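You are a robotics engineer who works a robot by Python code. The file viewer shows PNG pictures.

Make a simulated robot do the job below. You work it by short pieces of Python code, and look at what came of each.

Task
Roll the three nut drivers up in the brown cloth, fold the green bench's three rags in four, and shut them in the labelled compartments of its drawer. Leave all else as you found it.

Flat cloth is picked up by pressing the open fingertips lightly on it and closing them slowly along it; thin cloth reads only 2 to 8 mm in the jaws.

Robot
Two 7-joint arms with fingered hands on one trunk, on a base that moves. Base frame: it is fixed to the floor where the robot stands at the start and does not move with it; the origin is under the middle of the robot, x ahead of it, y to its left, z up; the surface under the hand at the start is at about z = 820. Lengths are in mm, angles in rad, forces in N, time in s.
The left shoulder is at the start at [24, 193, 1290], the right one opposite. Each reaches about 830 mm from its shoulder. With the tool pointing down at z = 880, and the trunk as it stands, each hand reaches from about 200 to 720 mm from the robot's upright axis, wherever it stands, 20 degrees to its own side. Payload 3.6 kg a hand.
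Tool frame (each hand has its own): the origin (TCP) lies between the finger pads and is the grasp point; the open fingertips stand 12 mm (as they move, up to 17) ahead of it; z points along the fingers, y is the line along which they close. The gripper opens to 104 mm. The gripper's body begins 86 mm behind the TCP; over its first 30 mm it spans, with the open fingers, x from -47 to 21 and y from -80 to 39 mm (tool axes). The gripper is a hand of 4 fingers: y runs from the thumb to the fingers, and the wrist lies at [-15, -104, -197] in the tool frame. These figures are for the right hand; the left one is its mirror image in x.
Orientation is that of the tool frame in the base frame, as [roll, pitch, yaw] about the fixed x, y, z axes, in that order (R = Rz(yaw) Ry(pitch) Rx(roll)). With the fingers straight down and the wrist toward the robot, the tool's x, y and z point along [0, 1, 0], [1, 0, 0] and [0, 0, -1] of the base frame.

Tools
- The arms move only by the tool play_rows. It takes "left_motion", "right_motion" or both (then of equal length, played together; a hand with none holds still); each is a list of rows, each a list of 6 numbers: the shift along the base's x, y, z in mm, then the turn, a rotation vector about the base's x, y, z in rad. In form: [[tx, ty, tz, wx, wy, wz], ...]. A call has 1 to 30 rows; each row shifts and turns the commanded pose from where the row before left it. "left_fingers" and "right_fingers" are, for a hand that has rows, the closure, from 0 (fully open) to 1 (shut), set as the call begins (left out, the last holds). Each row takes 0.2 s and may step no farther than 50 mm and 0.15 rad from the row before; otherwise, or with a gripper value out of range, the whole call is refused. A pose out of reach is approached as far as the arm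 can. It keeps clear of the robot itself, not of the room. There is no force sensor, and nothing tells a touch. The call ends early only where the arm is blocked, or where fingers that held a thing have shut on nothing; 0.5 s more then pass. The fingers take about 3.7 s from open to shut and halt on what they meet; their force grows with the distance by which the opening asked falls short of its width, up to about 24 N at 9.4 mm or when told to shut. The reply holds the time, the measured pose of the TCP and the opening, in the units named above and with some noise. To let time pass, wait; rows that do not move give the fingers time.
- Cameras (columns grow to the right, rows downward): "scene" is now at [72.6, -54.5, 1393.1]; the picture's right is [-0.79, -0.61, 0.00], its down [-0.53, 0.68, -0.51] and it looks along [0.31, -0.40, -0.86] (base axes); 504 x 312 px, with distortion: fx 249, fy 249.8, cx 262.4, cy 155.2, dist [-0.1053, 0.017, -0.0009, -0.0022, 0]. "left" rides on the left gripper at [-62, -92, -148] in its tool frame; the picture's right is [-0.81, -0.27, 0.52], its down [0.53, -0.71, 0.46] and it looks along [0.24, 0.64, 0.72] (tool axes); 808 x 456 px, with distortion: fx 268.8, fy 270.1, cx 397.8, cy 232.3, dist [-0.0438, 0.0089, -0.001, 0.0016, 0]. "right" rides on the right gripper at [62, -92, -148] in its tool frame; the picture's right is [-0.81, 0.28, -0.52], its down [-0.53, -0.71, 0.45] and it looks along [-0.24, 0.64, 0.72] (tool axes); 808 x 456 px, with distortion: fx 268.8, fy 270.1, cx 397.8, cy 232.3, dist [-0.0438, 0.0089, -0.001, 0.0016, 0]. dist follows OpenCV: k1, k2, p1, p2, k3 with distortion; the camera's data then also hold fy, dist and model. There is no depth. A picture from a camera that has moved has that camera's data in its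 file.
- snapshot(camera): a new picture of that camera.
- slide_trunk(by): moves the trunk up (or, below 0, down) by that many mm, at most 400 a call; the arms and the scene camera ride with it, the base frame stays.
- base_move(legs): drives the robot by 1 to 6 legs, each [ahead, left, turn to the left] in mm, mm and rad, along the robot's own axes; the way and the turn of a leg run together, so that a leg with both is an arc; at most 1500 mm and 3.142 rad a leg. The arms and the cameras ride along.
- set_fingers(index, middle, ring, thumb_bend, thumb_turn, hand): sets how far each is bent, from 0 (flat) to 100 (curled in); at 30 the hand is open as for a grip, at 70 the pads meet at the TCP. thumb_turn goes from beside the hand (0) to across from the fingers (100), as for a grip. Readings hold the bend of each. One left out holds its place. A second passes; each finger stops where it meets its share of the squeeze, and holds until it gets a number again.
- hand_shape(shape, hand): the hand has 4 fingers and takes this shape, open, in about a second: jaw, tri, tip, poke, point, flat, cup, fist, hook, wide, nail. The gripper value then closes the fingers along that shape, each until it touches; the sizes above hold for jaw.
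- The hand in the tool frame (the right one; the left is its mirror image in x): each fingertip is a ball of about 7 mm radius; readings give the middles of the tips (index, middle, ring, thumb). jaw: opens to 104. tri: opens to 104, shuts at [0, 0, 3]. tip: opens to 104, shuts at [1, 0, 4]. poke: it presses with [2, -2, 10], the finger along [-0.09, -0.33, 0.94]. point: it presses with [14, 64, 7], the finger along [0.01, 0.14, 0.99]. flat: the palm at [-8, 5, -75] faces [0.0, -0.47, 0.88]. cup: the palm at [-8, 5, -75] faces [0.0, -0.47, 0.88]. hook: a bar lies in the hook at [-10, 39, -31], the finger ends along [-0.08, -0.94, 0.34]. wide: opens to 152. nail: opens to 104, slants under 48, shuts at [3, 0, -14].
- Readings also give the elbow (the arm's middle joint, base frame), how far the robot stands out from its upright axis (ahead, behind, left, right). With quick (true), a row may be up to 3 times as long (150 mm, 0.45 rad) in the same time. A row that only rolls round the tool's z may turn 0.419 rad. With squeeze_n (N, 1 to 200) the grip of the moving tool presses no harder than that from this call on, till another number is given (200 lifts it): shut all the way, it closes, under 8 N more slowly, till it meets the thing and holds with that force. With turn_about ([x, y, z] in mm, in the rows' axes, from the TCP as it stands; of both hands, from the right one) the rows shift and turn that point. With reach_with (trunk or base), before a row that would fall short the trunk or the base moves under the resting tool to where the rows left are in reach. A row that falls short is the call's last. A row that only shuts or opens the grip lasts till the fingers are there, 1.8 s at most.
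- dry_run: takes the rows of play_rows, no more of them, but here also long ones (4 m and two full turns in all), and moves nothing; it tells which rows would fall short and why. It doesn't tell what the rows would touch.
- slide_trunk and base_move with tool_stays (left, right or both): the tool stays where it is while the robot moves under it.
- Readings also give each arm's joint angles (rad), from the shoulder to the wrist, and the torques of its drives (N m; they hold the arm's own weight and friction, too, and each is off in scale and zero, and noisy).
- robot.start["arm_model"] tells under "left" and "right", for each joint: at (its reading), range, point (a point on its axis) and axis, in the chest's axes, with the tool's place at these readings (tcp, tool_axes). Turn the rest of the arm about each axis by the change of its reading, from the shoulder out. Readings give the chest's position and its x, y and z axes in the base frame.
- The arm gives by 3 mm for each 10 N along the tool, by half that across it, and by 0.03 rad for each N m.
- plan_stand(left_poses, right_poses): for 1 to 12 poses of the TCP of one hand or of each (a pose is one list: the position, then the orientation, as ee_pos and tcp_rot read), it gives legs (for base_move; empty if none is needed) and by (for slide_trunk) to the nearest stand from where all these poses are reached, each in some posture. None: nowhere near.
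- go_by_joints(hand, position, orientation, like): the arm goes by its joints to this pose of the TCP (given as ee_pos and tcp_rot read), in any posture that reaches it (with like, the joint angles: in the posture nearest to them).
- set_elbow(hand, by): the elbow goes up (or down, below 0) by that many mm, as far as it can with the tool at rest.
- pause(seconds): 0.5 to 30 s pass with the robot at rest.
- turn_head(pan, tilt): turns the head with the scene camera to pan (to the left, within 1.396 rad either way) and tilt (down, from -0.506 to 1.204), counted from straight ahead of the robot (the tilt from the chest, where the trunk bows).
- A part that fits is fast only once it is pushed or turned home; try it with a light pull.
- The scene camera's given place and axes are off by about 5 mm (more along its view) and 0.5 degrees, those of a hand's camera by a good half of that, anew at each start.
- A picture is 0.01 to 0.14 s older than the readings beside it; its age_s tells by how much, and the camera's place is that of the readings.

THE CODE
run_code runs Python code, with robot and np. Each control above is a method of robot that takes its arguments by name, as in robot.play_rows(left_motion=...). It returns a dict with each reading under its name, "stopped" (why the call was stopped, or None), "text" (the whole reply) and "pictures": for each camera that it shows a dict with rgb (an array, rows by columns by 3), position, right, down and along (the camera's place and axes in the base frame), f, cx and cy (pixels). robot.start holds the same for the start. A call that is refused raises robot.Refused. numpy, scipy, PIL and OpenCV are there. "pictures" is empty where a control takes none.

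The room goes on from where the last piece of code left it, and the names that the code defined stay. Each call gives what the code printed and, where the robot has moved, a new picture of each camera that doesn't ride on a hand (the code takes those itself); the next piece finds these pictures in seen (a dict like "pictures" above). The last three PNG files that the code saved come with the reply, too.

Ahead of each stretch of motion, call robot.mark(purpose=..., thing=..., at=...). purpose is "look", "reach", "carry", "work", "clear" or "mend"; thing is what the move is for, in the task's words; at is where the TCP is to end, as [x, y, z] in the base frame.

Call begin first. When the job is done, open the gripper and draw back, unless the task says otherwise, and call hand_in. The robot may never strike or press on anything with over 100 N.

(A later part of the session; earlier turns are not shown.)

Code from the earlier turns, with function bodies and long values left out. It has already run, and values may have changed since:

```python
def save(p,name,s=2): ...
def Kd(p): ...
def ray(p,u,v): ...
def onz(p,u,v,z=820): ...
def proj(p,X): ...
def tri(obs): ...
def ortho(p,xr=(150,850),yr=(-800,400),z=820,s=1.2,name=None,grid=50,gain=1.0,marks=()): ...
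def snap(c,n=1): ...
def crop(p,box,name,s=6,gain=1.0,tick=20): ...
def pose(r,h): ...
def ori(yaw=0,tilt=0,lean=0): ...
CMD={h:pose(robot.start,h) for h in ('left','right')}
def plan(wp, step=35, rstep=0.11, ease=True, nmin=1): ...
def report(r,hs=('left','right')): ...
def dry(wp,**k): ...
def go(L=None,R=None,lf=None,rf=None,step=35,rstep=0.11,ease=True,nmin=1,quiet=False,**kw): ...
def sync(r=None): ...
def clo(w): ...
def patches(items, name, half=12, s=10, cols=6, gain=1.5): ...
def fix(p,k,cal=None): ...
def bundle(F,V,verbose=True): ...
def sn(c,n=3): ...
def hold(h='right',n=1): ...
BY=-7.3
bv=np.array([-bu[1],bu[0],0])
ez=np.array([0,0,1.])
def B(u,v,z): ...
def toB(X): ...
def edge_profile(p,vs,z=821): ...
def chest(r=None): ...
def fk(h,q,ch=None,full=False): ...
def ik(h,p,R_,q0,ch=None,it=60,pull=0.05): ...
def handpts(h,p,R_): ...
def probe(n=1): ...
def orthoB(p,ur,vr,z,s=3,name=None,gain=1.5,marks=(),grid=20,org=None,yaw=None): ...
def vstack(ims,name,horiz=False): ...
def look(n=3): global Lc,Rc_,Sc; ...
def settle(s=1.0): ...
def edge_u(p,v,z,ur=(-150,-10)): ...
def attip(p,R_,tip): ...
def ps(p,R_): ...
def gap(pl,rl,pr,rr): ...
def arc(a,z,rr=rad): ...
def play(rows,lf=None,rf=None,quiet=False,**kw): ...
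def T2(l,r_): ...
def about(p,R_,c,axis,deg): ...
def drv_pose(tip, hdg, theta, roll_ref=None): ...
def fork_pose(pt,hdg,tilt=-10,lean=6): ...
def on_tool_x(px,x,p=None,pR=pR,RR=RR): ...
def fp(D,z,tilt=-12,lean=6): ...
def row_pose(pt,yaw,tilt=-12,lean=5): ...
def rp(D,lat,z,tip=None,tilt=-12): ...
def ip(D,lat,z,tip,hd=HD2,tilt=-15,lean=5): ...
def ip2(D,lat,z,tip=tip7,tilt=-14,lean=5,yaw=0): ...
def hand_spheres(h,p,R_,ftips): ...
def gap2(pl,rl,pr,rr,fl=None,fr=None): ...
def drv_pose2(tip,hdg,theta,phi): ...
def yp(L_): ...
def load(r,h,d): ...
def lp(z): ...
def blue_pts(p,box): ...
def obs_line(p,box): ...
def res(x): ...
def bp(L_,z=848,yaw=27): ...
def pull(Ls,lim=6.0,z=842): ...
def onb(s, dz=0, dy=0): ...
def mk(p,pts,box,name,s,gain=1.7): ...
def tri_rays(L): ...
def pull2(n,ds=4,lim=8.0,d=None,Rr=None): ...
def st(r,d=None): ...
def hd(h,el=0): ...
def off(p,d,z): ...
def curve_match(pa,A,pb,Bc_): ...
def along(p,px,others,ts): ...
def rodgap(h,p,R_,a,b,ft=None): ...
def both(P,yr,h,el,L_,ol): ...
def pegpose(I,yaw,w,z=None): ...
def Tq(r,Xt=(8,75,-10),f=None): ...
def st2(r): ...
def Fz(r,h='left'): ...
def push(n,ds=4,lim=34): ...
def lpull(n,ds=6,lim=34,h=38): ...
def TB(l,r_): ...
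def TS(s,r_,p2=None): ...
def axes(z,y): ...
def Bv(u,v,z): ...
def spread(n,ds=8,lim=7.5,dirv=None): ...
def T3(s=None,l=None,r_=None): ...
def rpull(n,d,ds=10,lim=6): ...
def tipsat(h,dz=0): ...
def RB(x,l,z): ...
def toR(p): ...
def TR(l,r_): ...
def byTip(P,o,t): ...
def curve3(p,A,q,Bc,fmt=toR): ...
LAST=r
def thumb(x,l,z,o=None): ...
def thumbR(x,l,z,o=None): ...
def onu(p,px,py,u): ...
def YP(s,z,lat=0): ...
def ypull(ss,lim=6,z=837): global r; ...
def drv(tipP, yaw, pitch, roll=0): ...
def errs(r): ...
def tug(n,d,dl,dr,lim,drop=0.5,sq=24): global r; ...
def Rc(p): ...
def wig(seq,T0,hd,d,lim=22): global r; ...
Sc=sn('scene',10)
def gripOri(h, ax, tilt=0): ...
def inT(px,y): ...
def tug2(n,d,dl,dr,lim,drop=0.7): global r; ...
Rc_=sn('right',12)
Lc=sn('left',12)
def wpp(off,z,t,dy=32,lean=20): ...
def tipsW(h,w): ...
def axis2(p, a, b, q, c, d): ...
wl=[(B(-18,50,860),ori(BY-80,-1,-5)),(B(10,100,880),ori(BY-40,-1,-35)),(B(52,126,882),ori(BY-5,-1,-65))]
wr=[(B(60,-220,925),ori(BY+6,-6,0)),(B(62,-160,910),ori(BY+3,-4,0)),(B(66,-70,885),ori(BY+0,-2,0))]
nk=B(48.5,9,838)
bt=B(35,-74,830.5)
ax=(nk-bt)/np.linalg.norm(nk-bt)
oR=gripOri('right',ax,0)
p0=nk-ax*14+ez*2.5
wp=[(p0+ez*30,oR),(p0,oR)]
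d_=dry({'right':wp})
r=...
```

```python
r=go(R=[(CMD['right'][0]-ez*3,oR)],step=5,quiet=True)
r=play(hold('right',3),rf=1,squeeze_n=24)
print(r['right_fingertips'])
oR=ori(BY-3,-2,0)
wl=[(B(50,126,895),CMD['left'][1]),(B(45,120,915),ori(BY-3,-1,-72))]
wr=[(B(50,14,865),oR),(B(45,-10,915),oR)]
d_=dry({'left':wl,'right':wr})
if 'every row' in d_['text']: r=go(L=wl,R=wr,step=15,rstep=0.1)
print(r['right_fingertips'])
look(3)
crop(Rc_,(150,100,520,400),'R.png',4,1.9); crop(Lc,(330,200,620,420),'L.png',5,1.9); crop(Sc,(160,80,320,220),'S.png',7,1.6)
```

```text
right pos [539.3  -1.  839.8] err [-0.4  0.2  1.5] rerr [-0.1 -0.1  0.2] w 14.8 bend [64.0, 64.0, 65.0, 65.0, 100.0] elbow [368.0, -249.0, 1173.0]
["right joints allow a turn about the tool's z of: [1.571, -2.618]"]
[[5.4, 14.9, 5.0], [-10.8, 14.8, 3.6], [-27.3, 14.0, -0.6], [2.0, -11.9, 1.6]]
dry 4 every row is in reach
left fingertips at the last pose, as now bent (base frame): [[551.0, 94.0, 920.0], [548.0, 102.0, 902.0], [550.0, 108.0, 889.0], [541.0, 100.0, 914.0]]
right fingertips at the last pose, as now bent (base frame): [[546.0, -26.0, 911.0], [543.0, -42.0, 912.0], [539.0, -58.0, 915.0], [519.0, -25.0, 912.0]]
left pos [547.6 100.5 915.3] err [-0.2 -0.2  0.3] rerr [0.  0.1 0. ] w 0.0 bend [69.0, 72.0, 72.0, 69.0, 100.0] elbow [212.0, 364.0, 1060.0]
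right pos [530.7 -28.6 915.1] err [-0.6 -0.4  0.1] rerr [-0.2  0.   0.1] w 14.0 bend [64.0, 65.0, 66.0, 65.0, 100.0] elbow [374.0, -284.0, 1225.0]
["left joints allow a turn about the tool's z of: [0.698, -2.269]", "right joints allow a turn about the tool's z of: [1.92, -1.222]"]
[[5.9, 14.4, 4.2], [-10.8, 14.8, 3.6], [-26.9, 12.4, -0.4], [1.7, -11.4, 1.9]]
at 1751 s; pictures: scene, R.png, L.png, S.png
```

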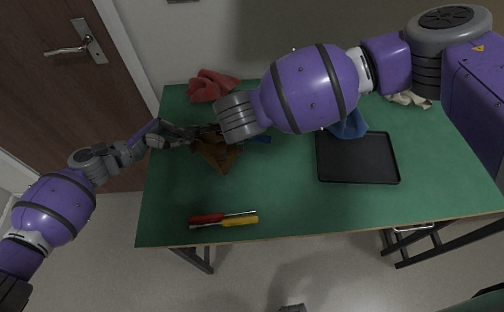

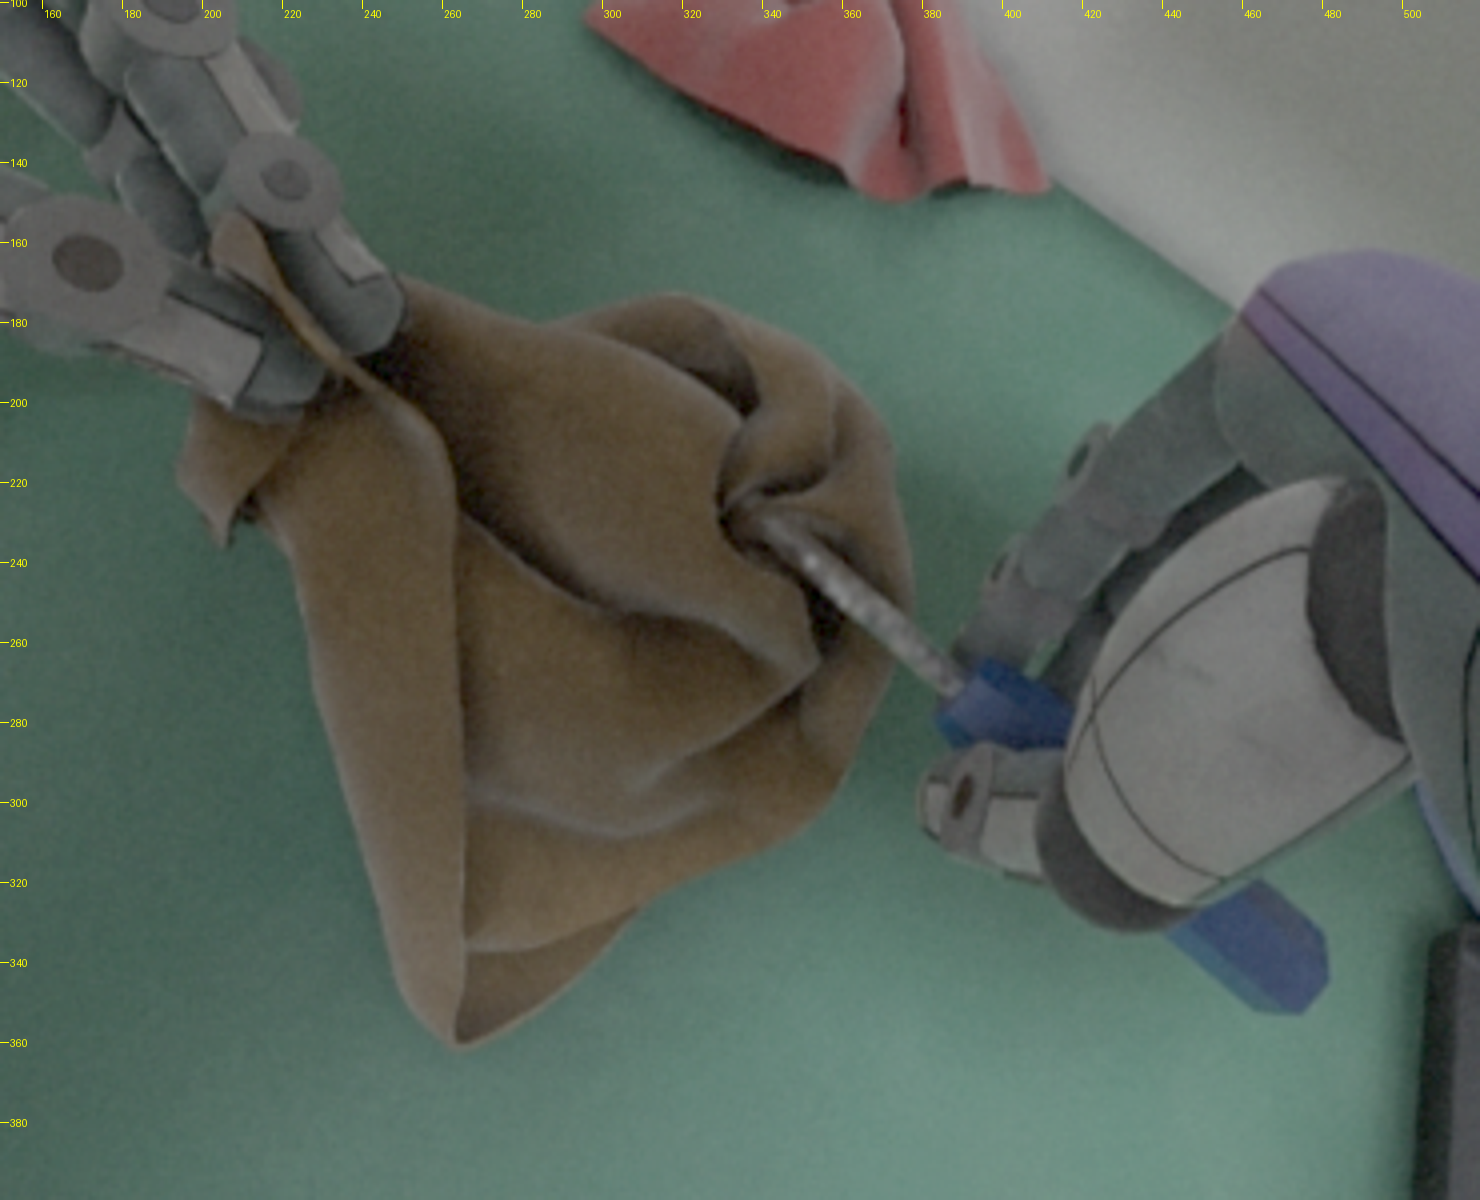

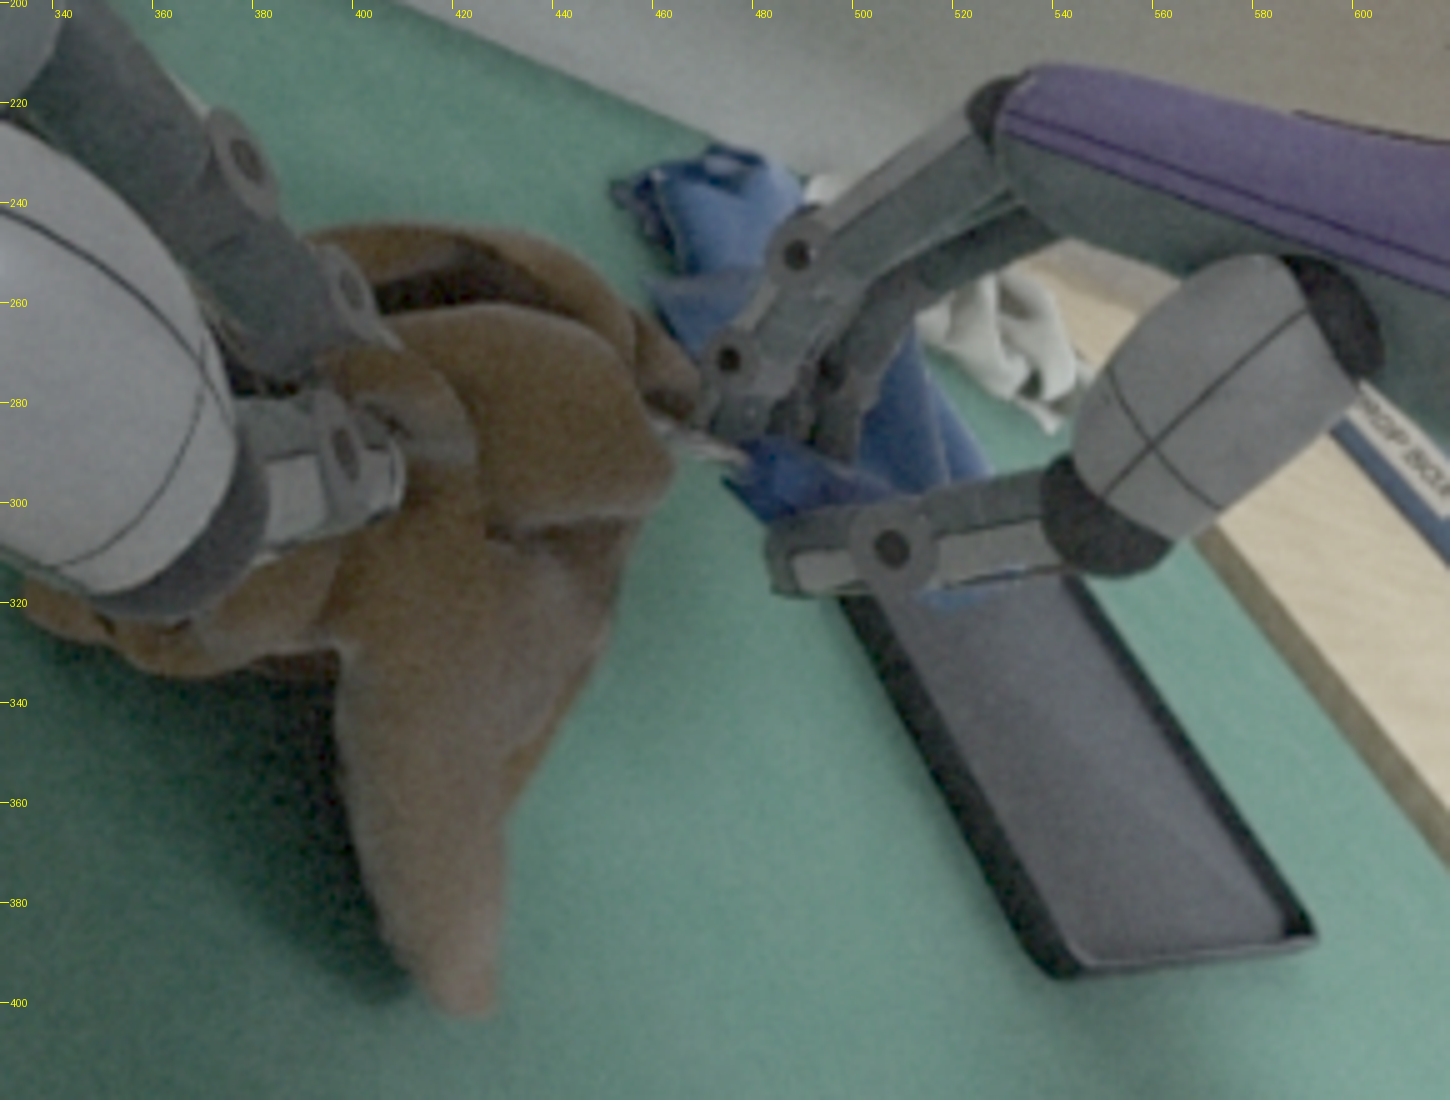

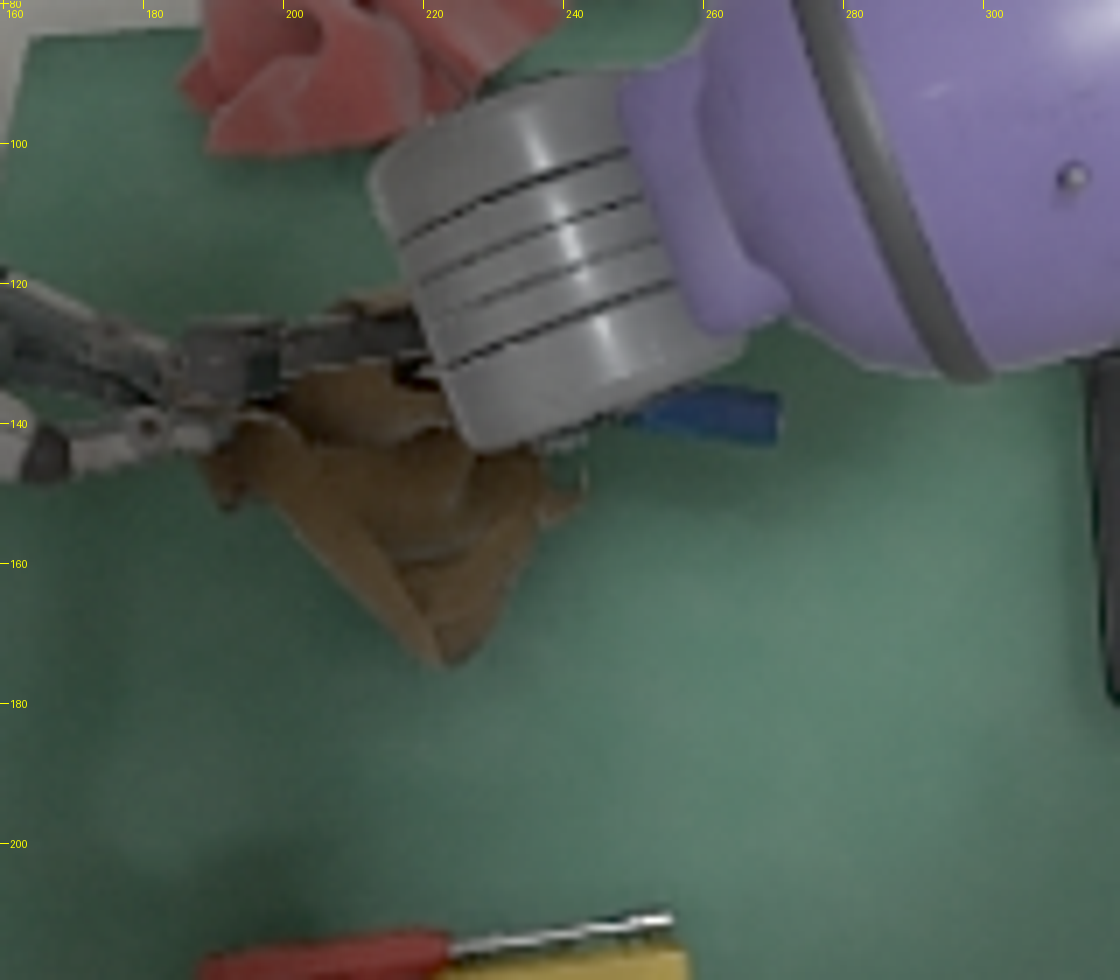

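```python
print(T3(None,(457,283),(335,228)), T3(None,(478,291),(388,272)))
robot.mark(purpose='mend',thing='blue nut driver, drawn out of the brown cloth',at=B(45,-60,915).tolist())
d=bv.copy()
tug(8,d,2,6,7)
look(3)
crop(Rc_,(100,80,520,400),'R.png',3,1.9); crop(Lc,(330,200,620,420),'L.png',5,1.9)
```

```text
(array([ 52.,  46., 921.]), array([0.8, 0.8]), 74) (array([ 51.,  -1., 912.]), array([1.8, 1.8]), 121)
0 e -0.1 14.0 [64.0, 65.0, 66.0, 65.0] [69.0, 72.0, 72.0, 69.0] None
1 e 0.3 14.0 [64.0, 65.0, 66.0, 65.0] [69.0, 72.0, 72.0, 69.0] None
2 e 0.2 14.0 [64.0, 65.0, 66.0, 65.0] [69.0, 72.0, 72.0, 69.0] None
3 e 0.4 14.0 [64.0, 65.0, 66.0, 65.0] [69.0, 72.0, 72.0, 69.0] None
4 e -0.5 14.0 [64.0, 65.0, 67.0, 65.0] [69.0, 72.0, 72.0, 69.0] None
5 e -0.2 14.0 [64.0, 65.0, 67.0, 65.0] [69.0, 72.0, 72.0, 69.0] None
6 e -0.4 14.0 [64.0, 65.0, 67.0, 65.0] [69.0, 72.0, 72.0, 69.0] None
7 e -0.3 14.0 [64.0, 65.0, 66.0, 65.0] [69.0, 72.0, 72.0, 69.0] None
at 1757 s; pictures: scene, R.png, L.png
```

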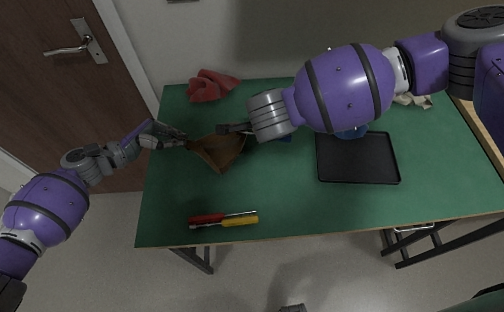

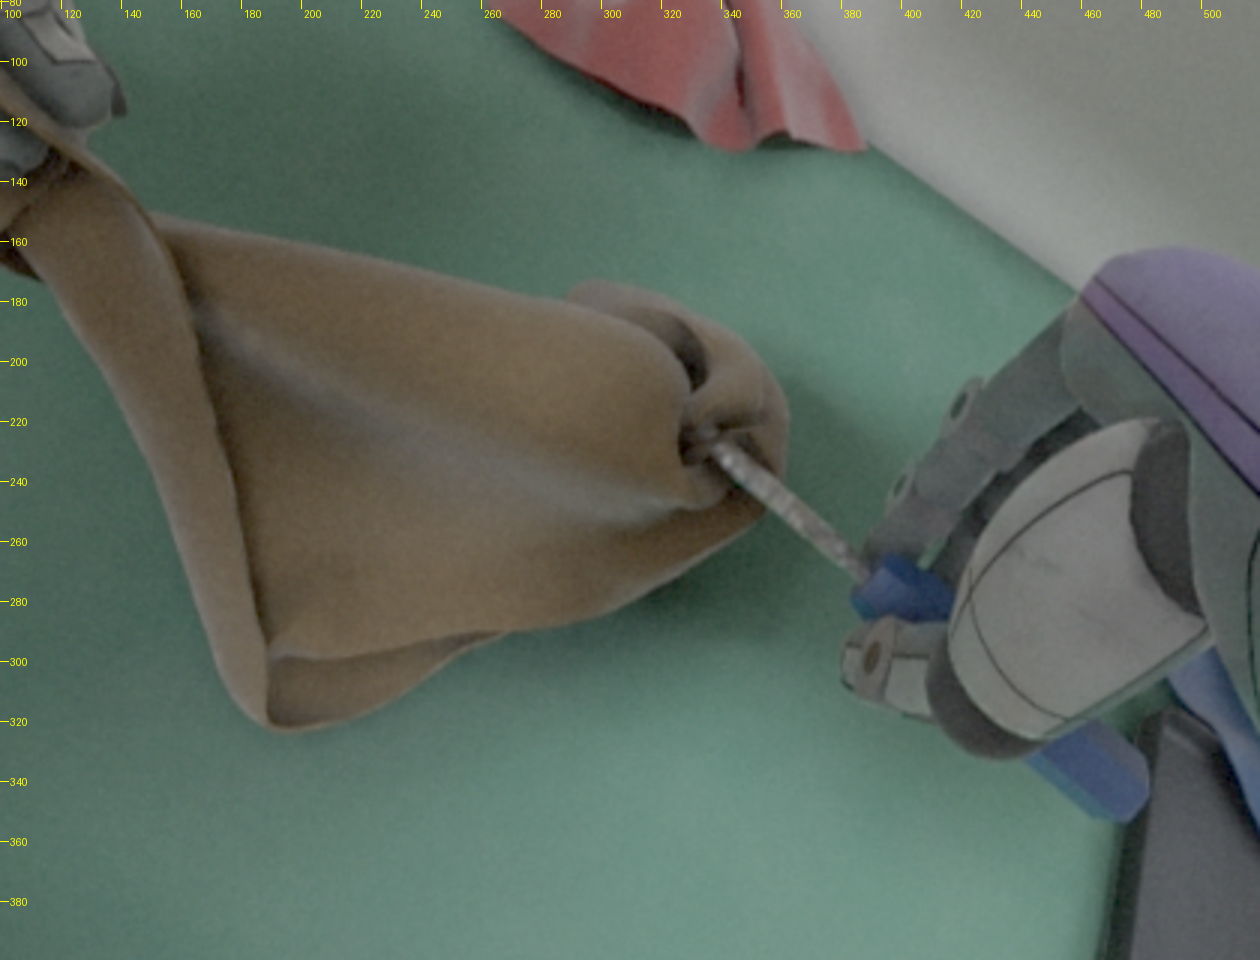

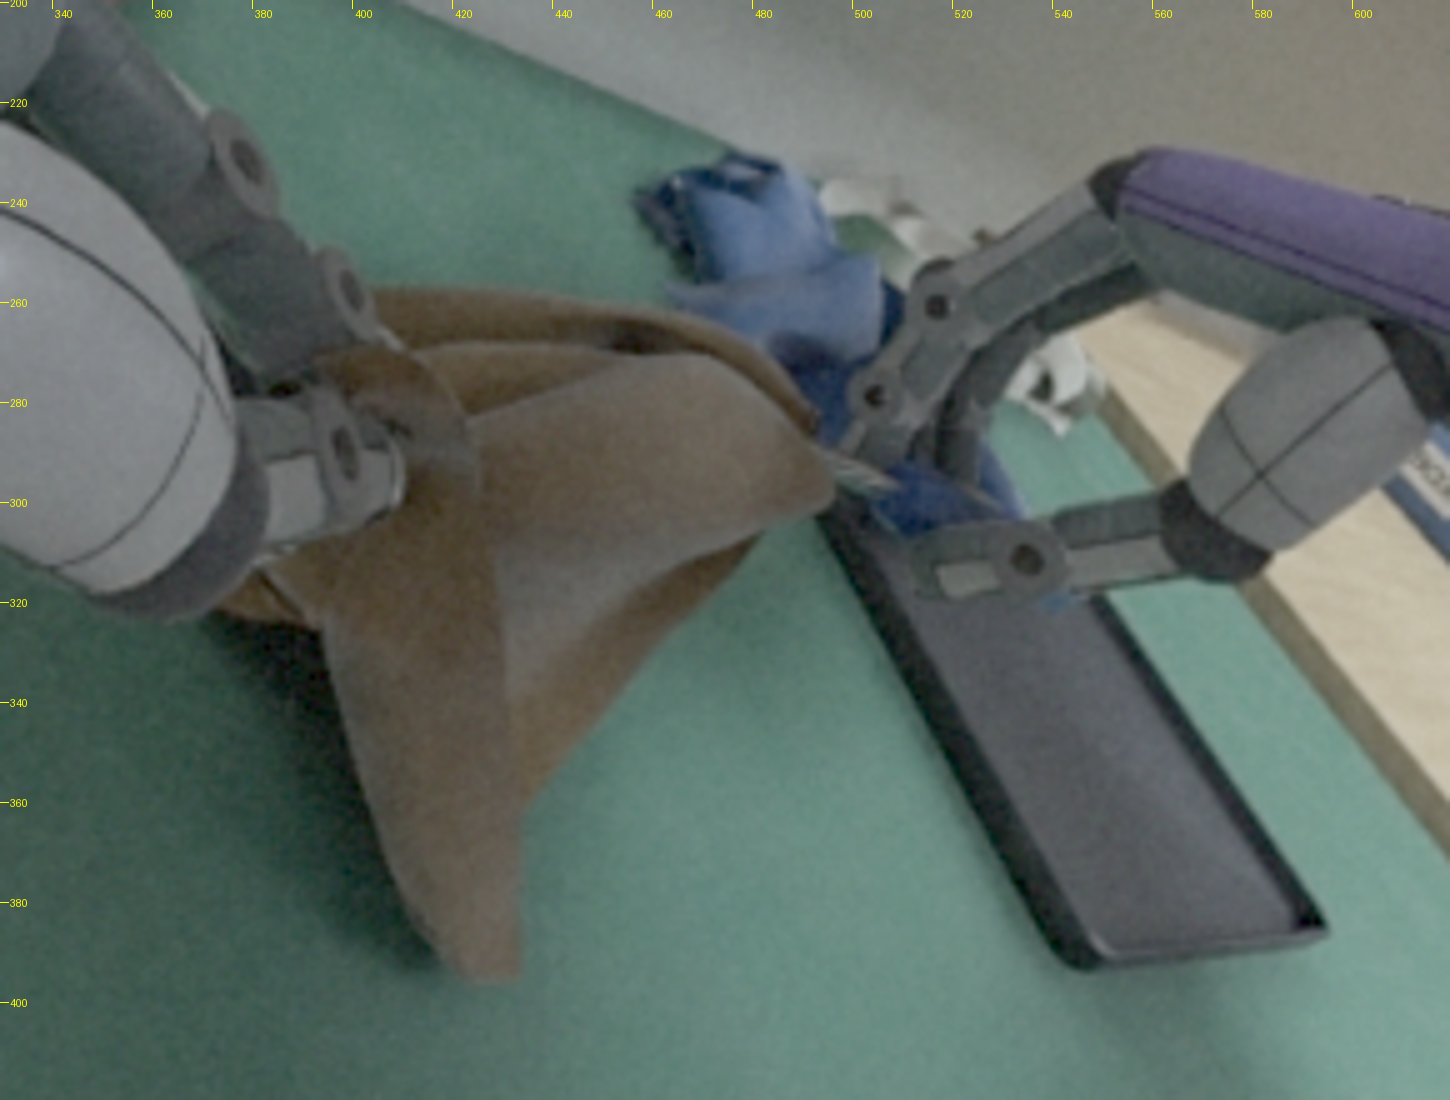

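```python
tug(8,d,3,3,8)
look(3)
crop(Rc_,(60,60,520,400),'R.png',3,1.9); crop(Lc,(330,200,620,420),'L.png',5,1.9)
print(toB(CMD['left'][0]),toB(CMD['right'][0]))
```

```text
0 e 0.0 14.0 [64.0, 65.0, 66.0, 65.0] [69.0, 72.0, 72.0, 69.0] None
1 e 0.1 14.0 [64.0, 65.0, 66.0, 65.0] [69.0, 72.0, 72.0, 69.0] None
2 e 0.3 14.0 [64.0, 65.0, 66.0, 65.0] [69.0, 71.0, 72.0, 69.0] None
3 e 1.2 14.0 [64.0, 65.0, 66.0, 65.0] [70.0, 71.0, 72.0, 69.0] None
4 e 1.9 14.0 [64.0, 65.0, 66.0, 65.0] [70.0, 71.0, 72.0, 70.0] None
5 e 3.9 14.0 [64.0, 65.0, 67.0, 65.0] [70.0, 71.0, 72.0, 70.0] None
6 e 5.9 14.0 [64.0, 65.0, 67.0, 65.0] [70.0, 71.0, 72.0, 70.0] None
7 e 6.4 14.0 [64.0, 65.0, 67.0, 65.0] [70.0, 70.0, 72.0, 70.0] None
[ 45. 160. 915.] [ 45. -82. 915.]
at 1764 s; pictures: scene, R.png, L.png
```

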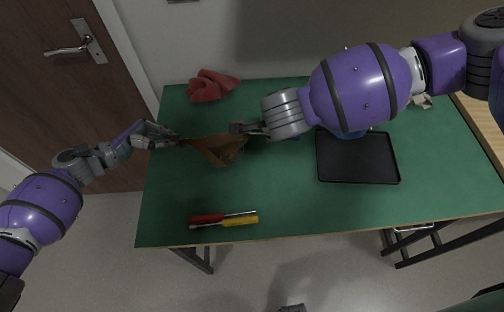

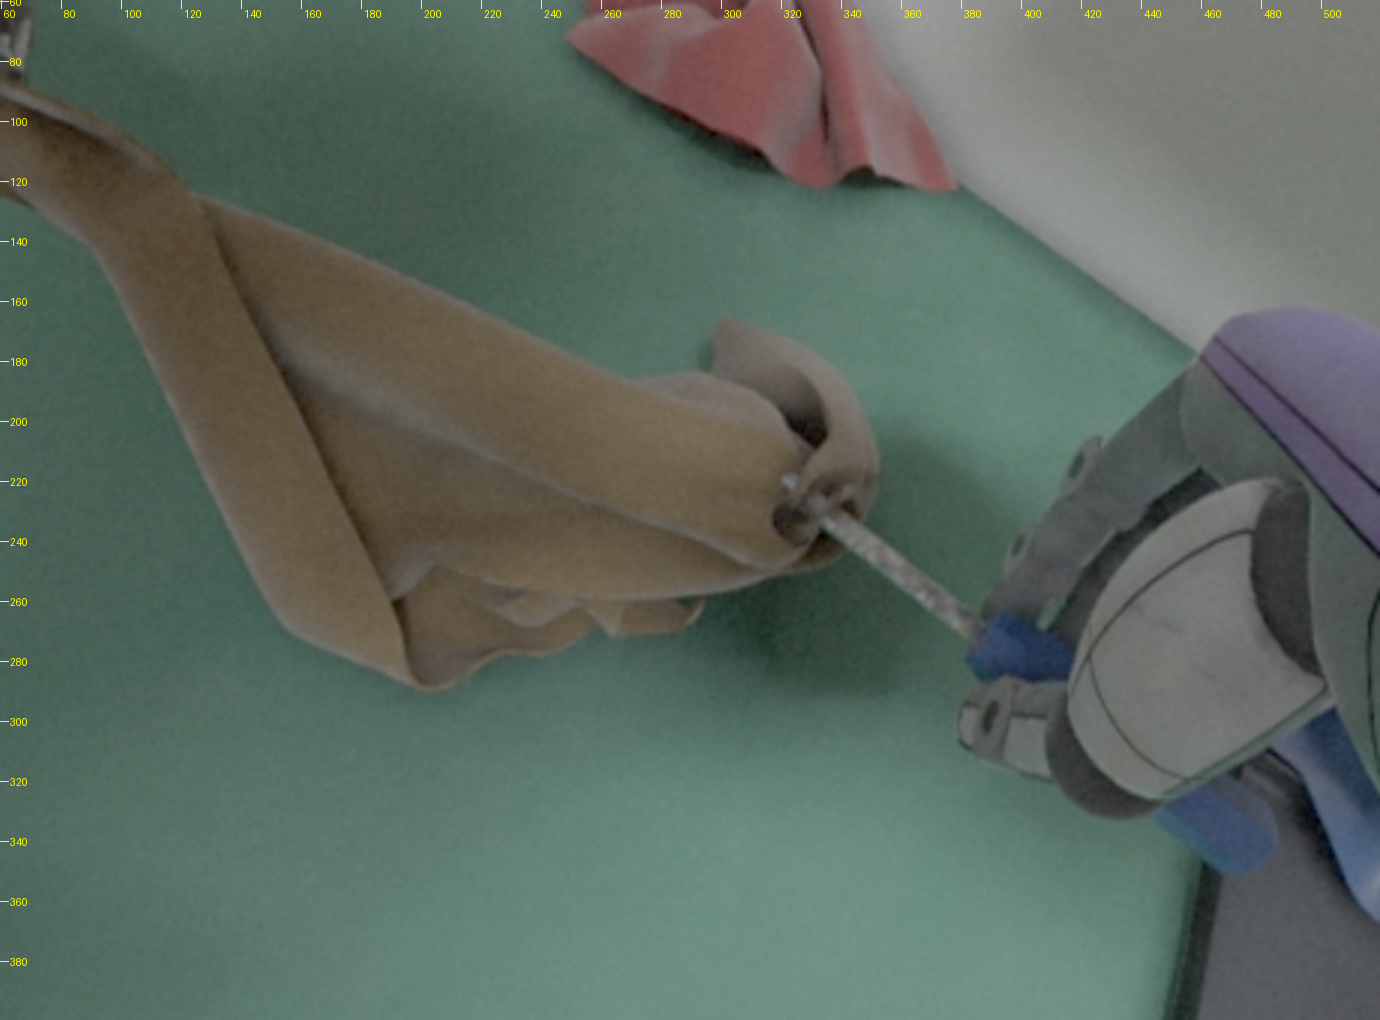

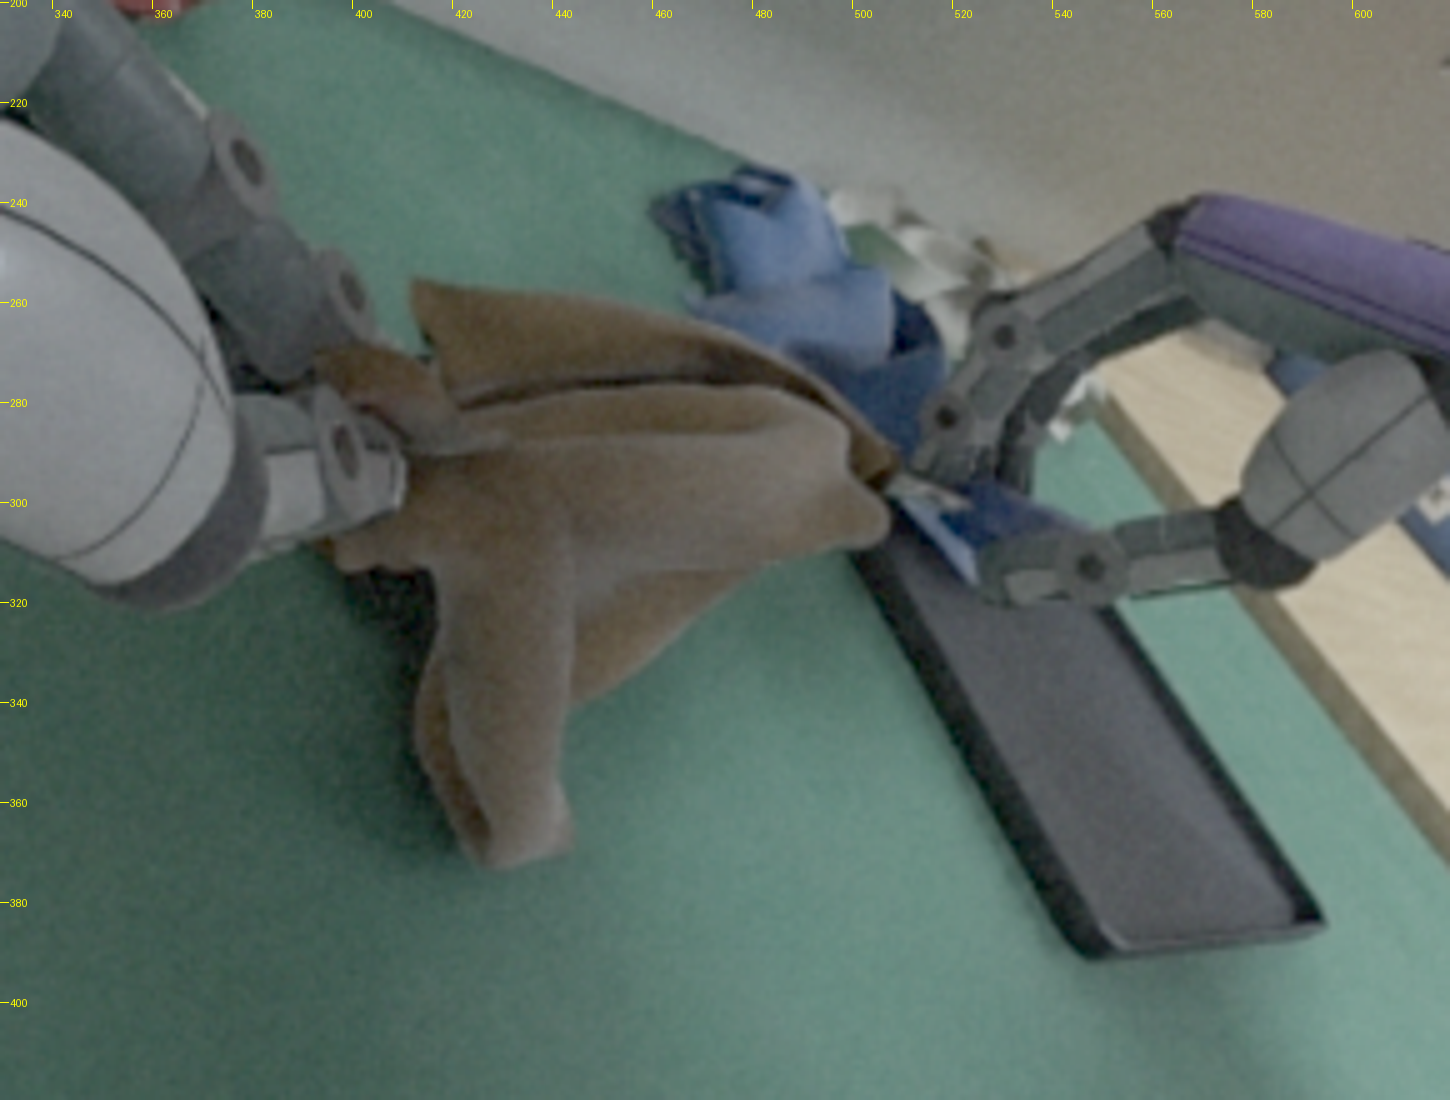

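```python
tug(7,d,2.5,2.5,18,drop=0.6)
look(3)
crop(Rc_,(220,140,520,380),'R.png',5,1.9); crop(Lc,(330,200,620,420),'L.png',5,1.9)
print(toB(CMD['left'][0]),toB(CMD['right'][0]),r['right_fingertips'],r['left_fingertips'])
```

```text
0 e 8.4 13.2 [64.0, 65.0, 66.0, 65.0] [70.0, 70.0, 72.0, 70.0] None
1 e 7.4 13.2 [64.0, 65.0, 66.0, 65.0] [70.0, 70.0, 72.0, 70.0] None
2 e 9.4 13.2 [64.0, 65.0, 66.0, 65.0] [70.0, 70.0, 72.0, 70.0] None
3 e 11.5 13.2 [64.0, 65.0, 66.0, 65.0] [70.0, 70.0, 72.0, 70.0] None
4 e 8.0 13.2 [64.0, 65.0, 66.0, 65.0] [70.0, 72.0, 72.0, 70.0] None
5 e 10.3 13.2 [64.0, 65.0, 66.0, 65.0] [70.0, 72.0, 72.0, 70.0] None
6 e 12.6 13.2 [64.0, 65.0, 66.0, 65.0] [70.0, 72.0, 72.0, 70.0] None
[ 45.  177.5 915. ] [ 45.  -99.5 915. ] [[6.9, 13.6, 3.0], [-10.9, 13.2, 3.8], [-26.9, 12.4, -0.4], [1.7, -11.4, 1.9]] [[-7.3, 3.0, 4.3], [10.9, 0.5, 4.6], [27.0, 0.3, 1.1], [3.0, -5.7, 1.8]]
at 1775 s; pictures: scene, R.png, L.png
```

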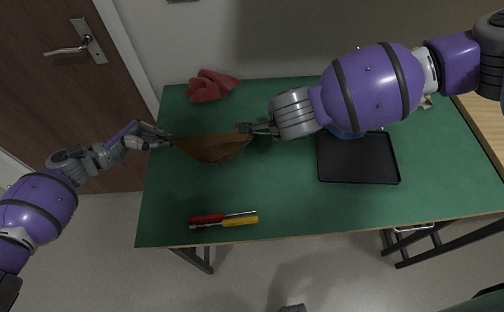

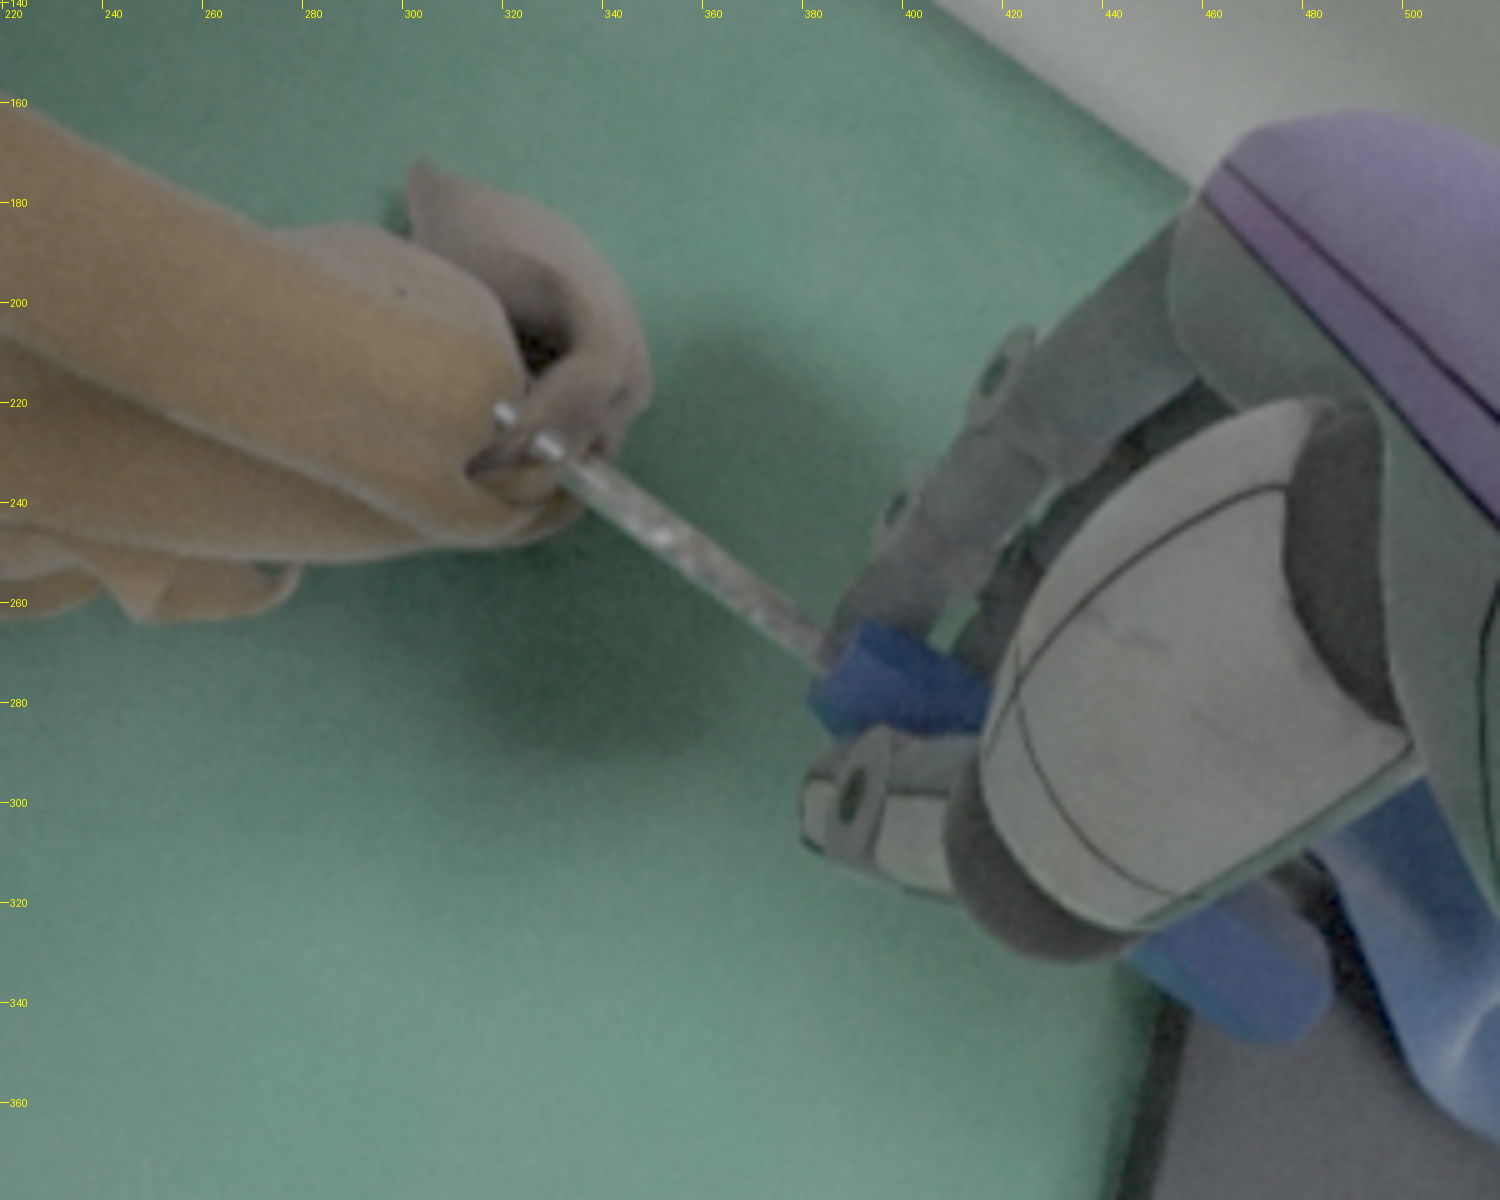

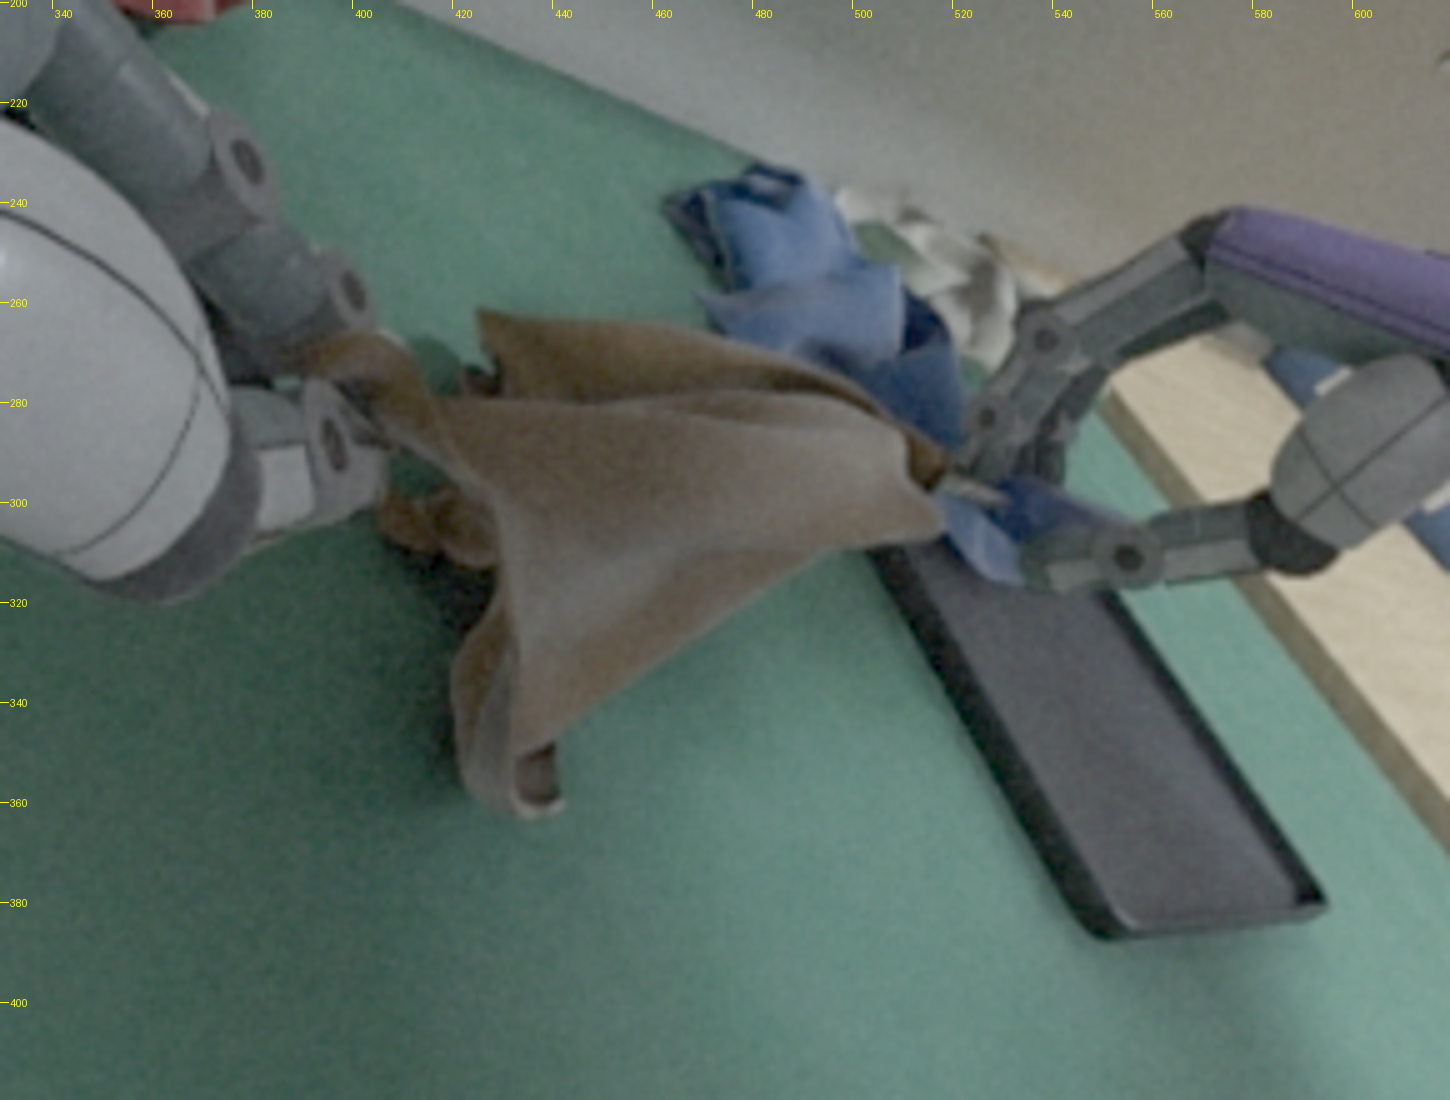

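```python
crop(Rc_,(0,0,260,300),'R.png',4,2.0); crop(Sc,(130,100,270,190),'S.png',9,1.8); crop(Lc,(360,240,460,330),'L.png',10,2.0)
```

```text
at 1775 s; pictures: R.png, S.png, L.png
```

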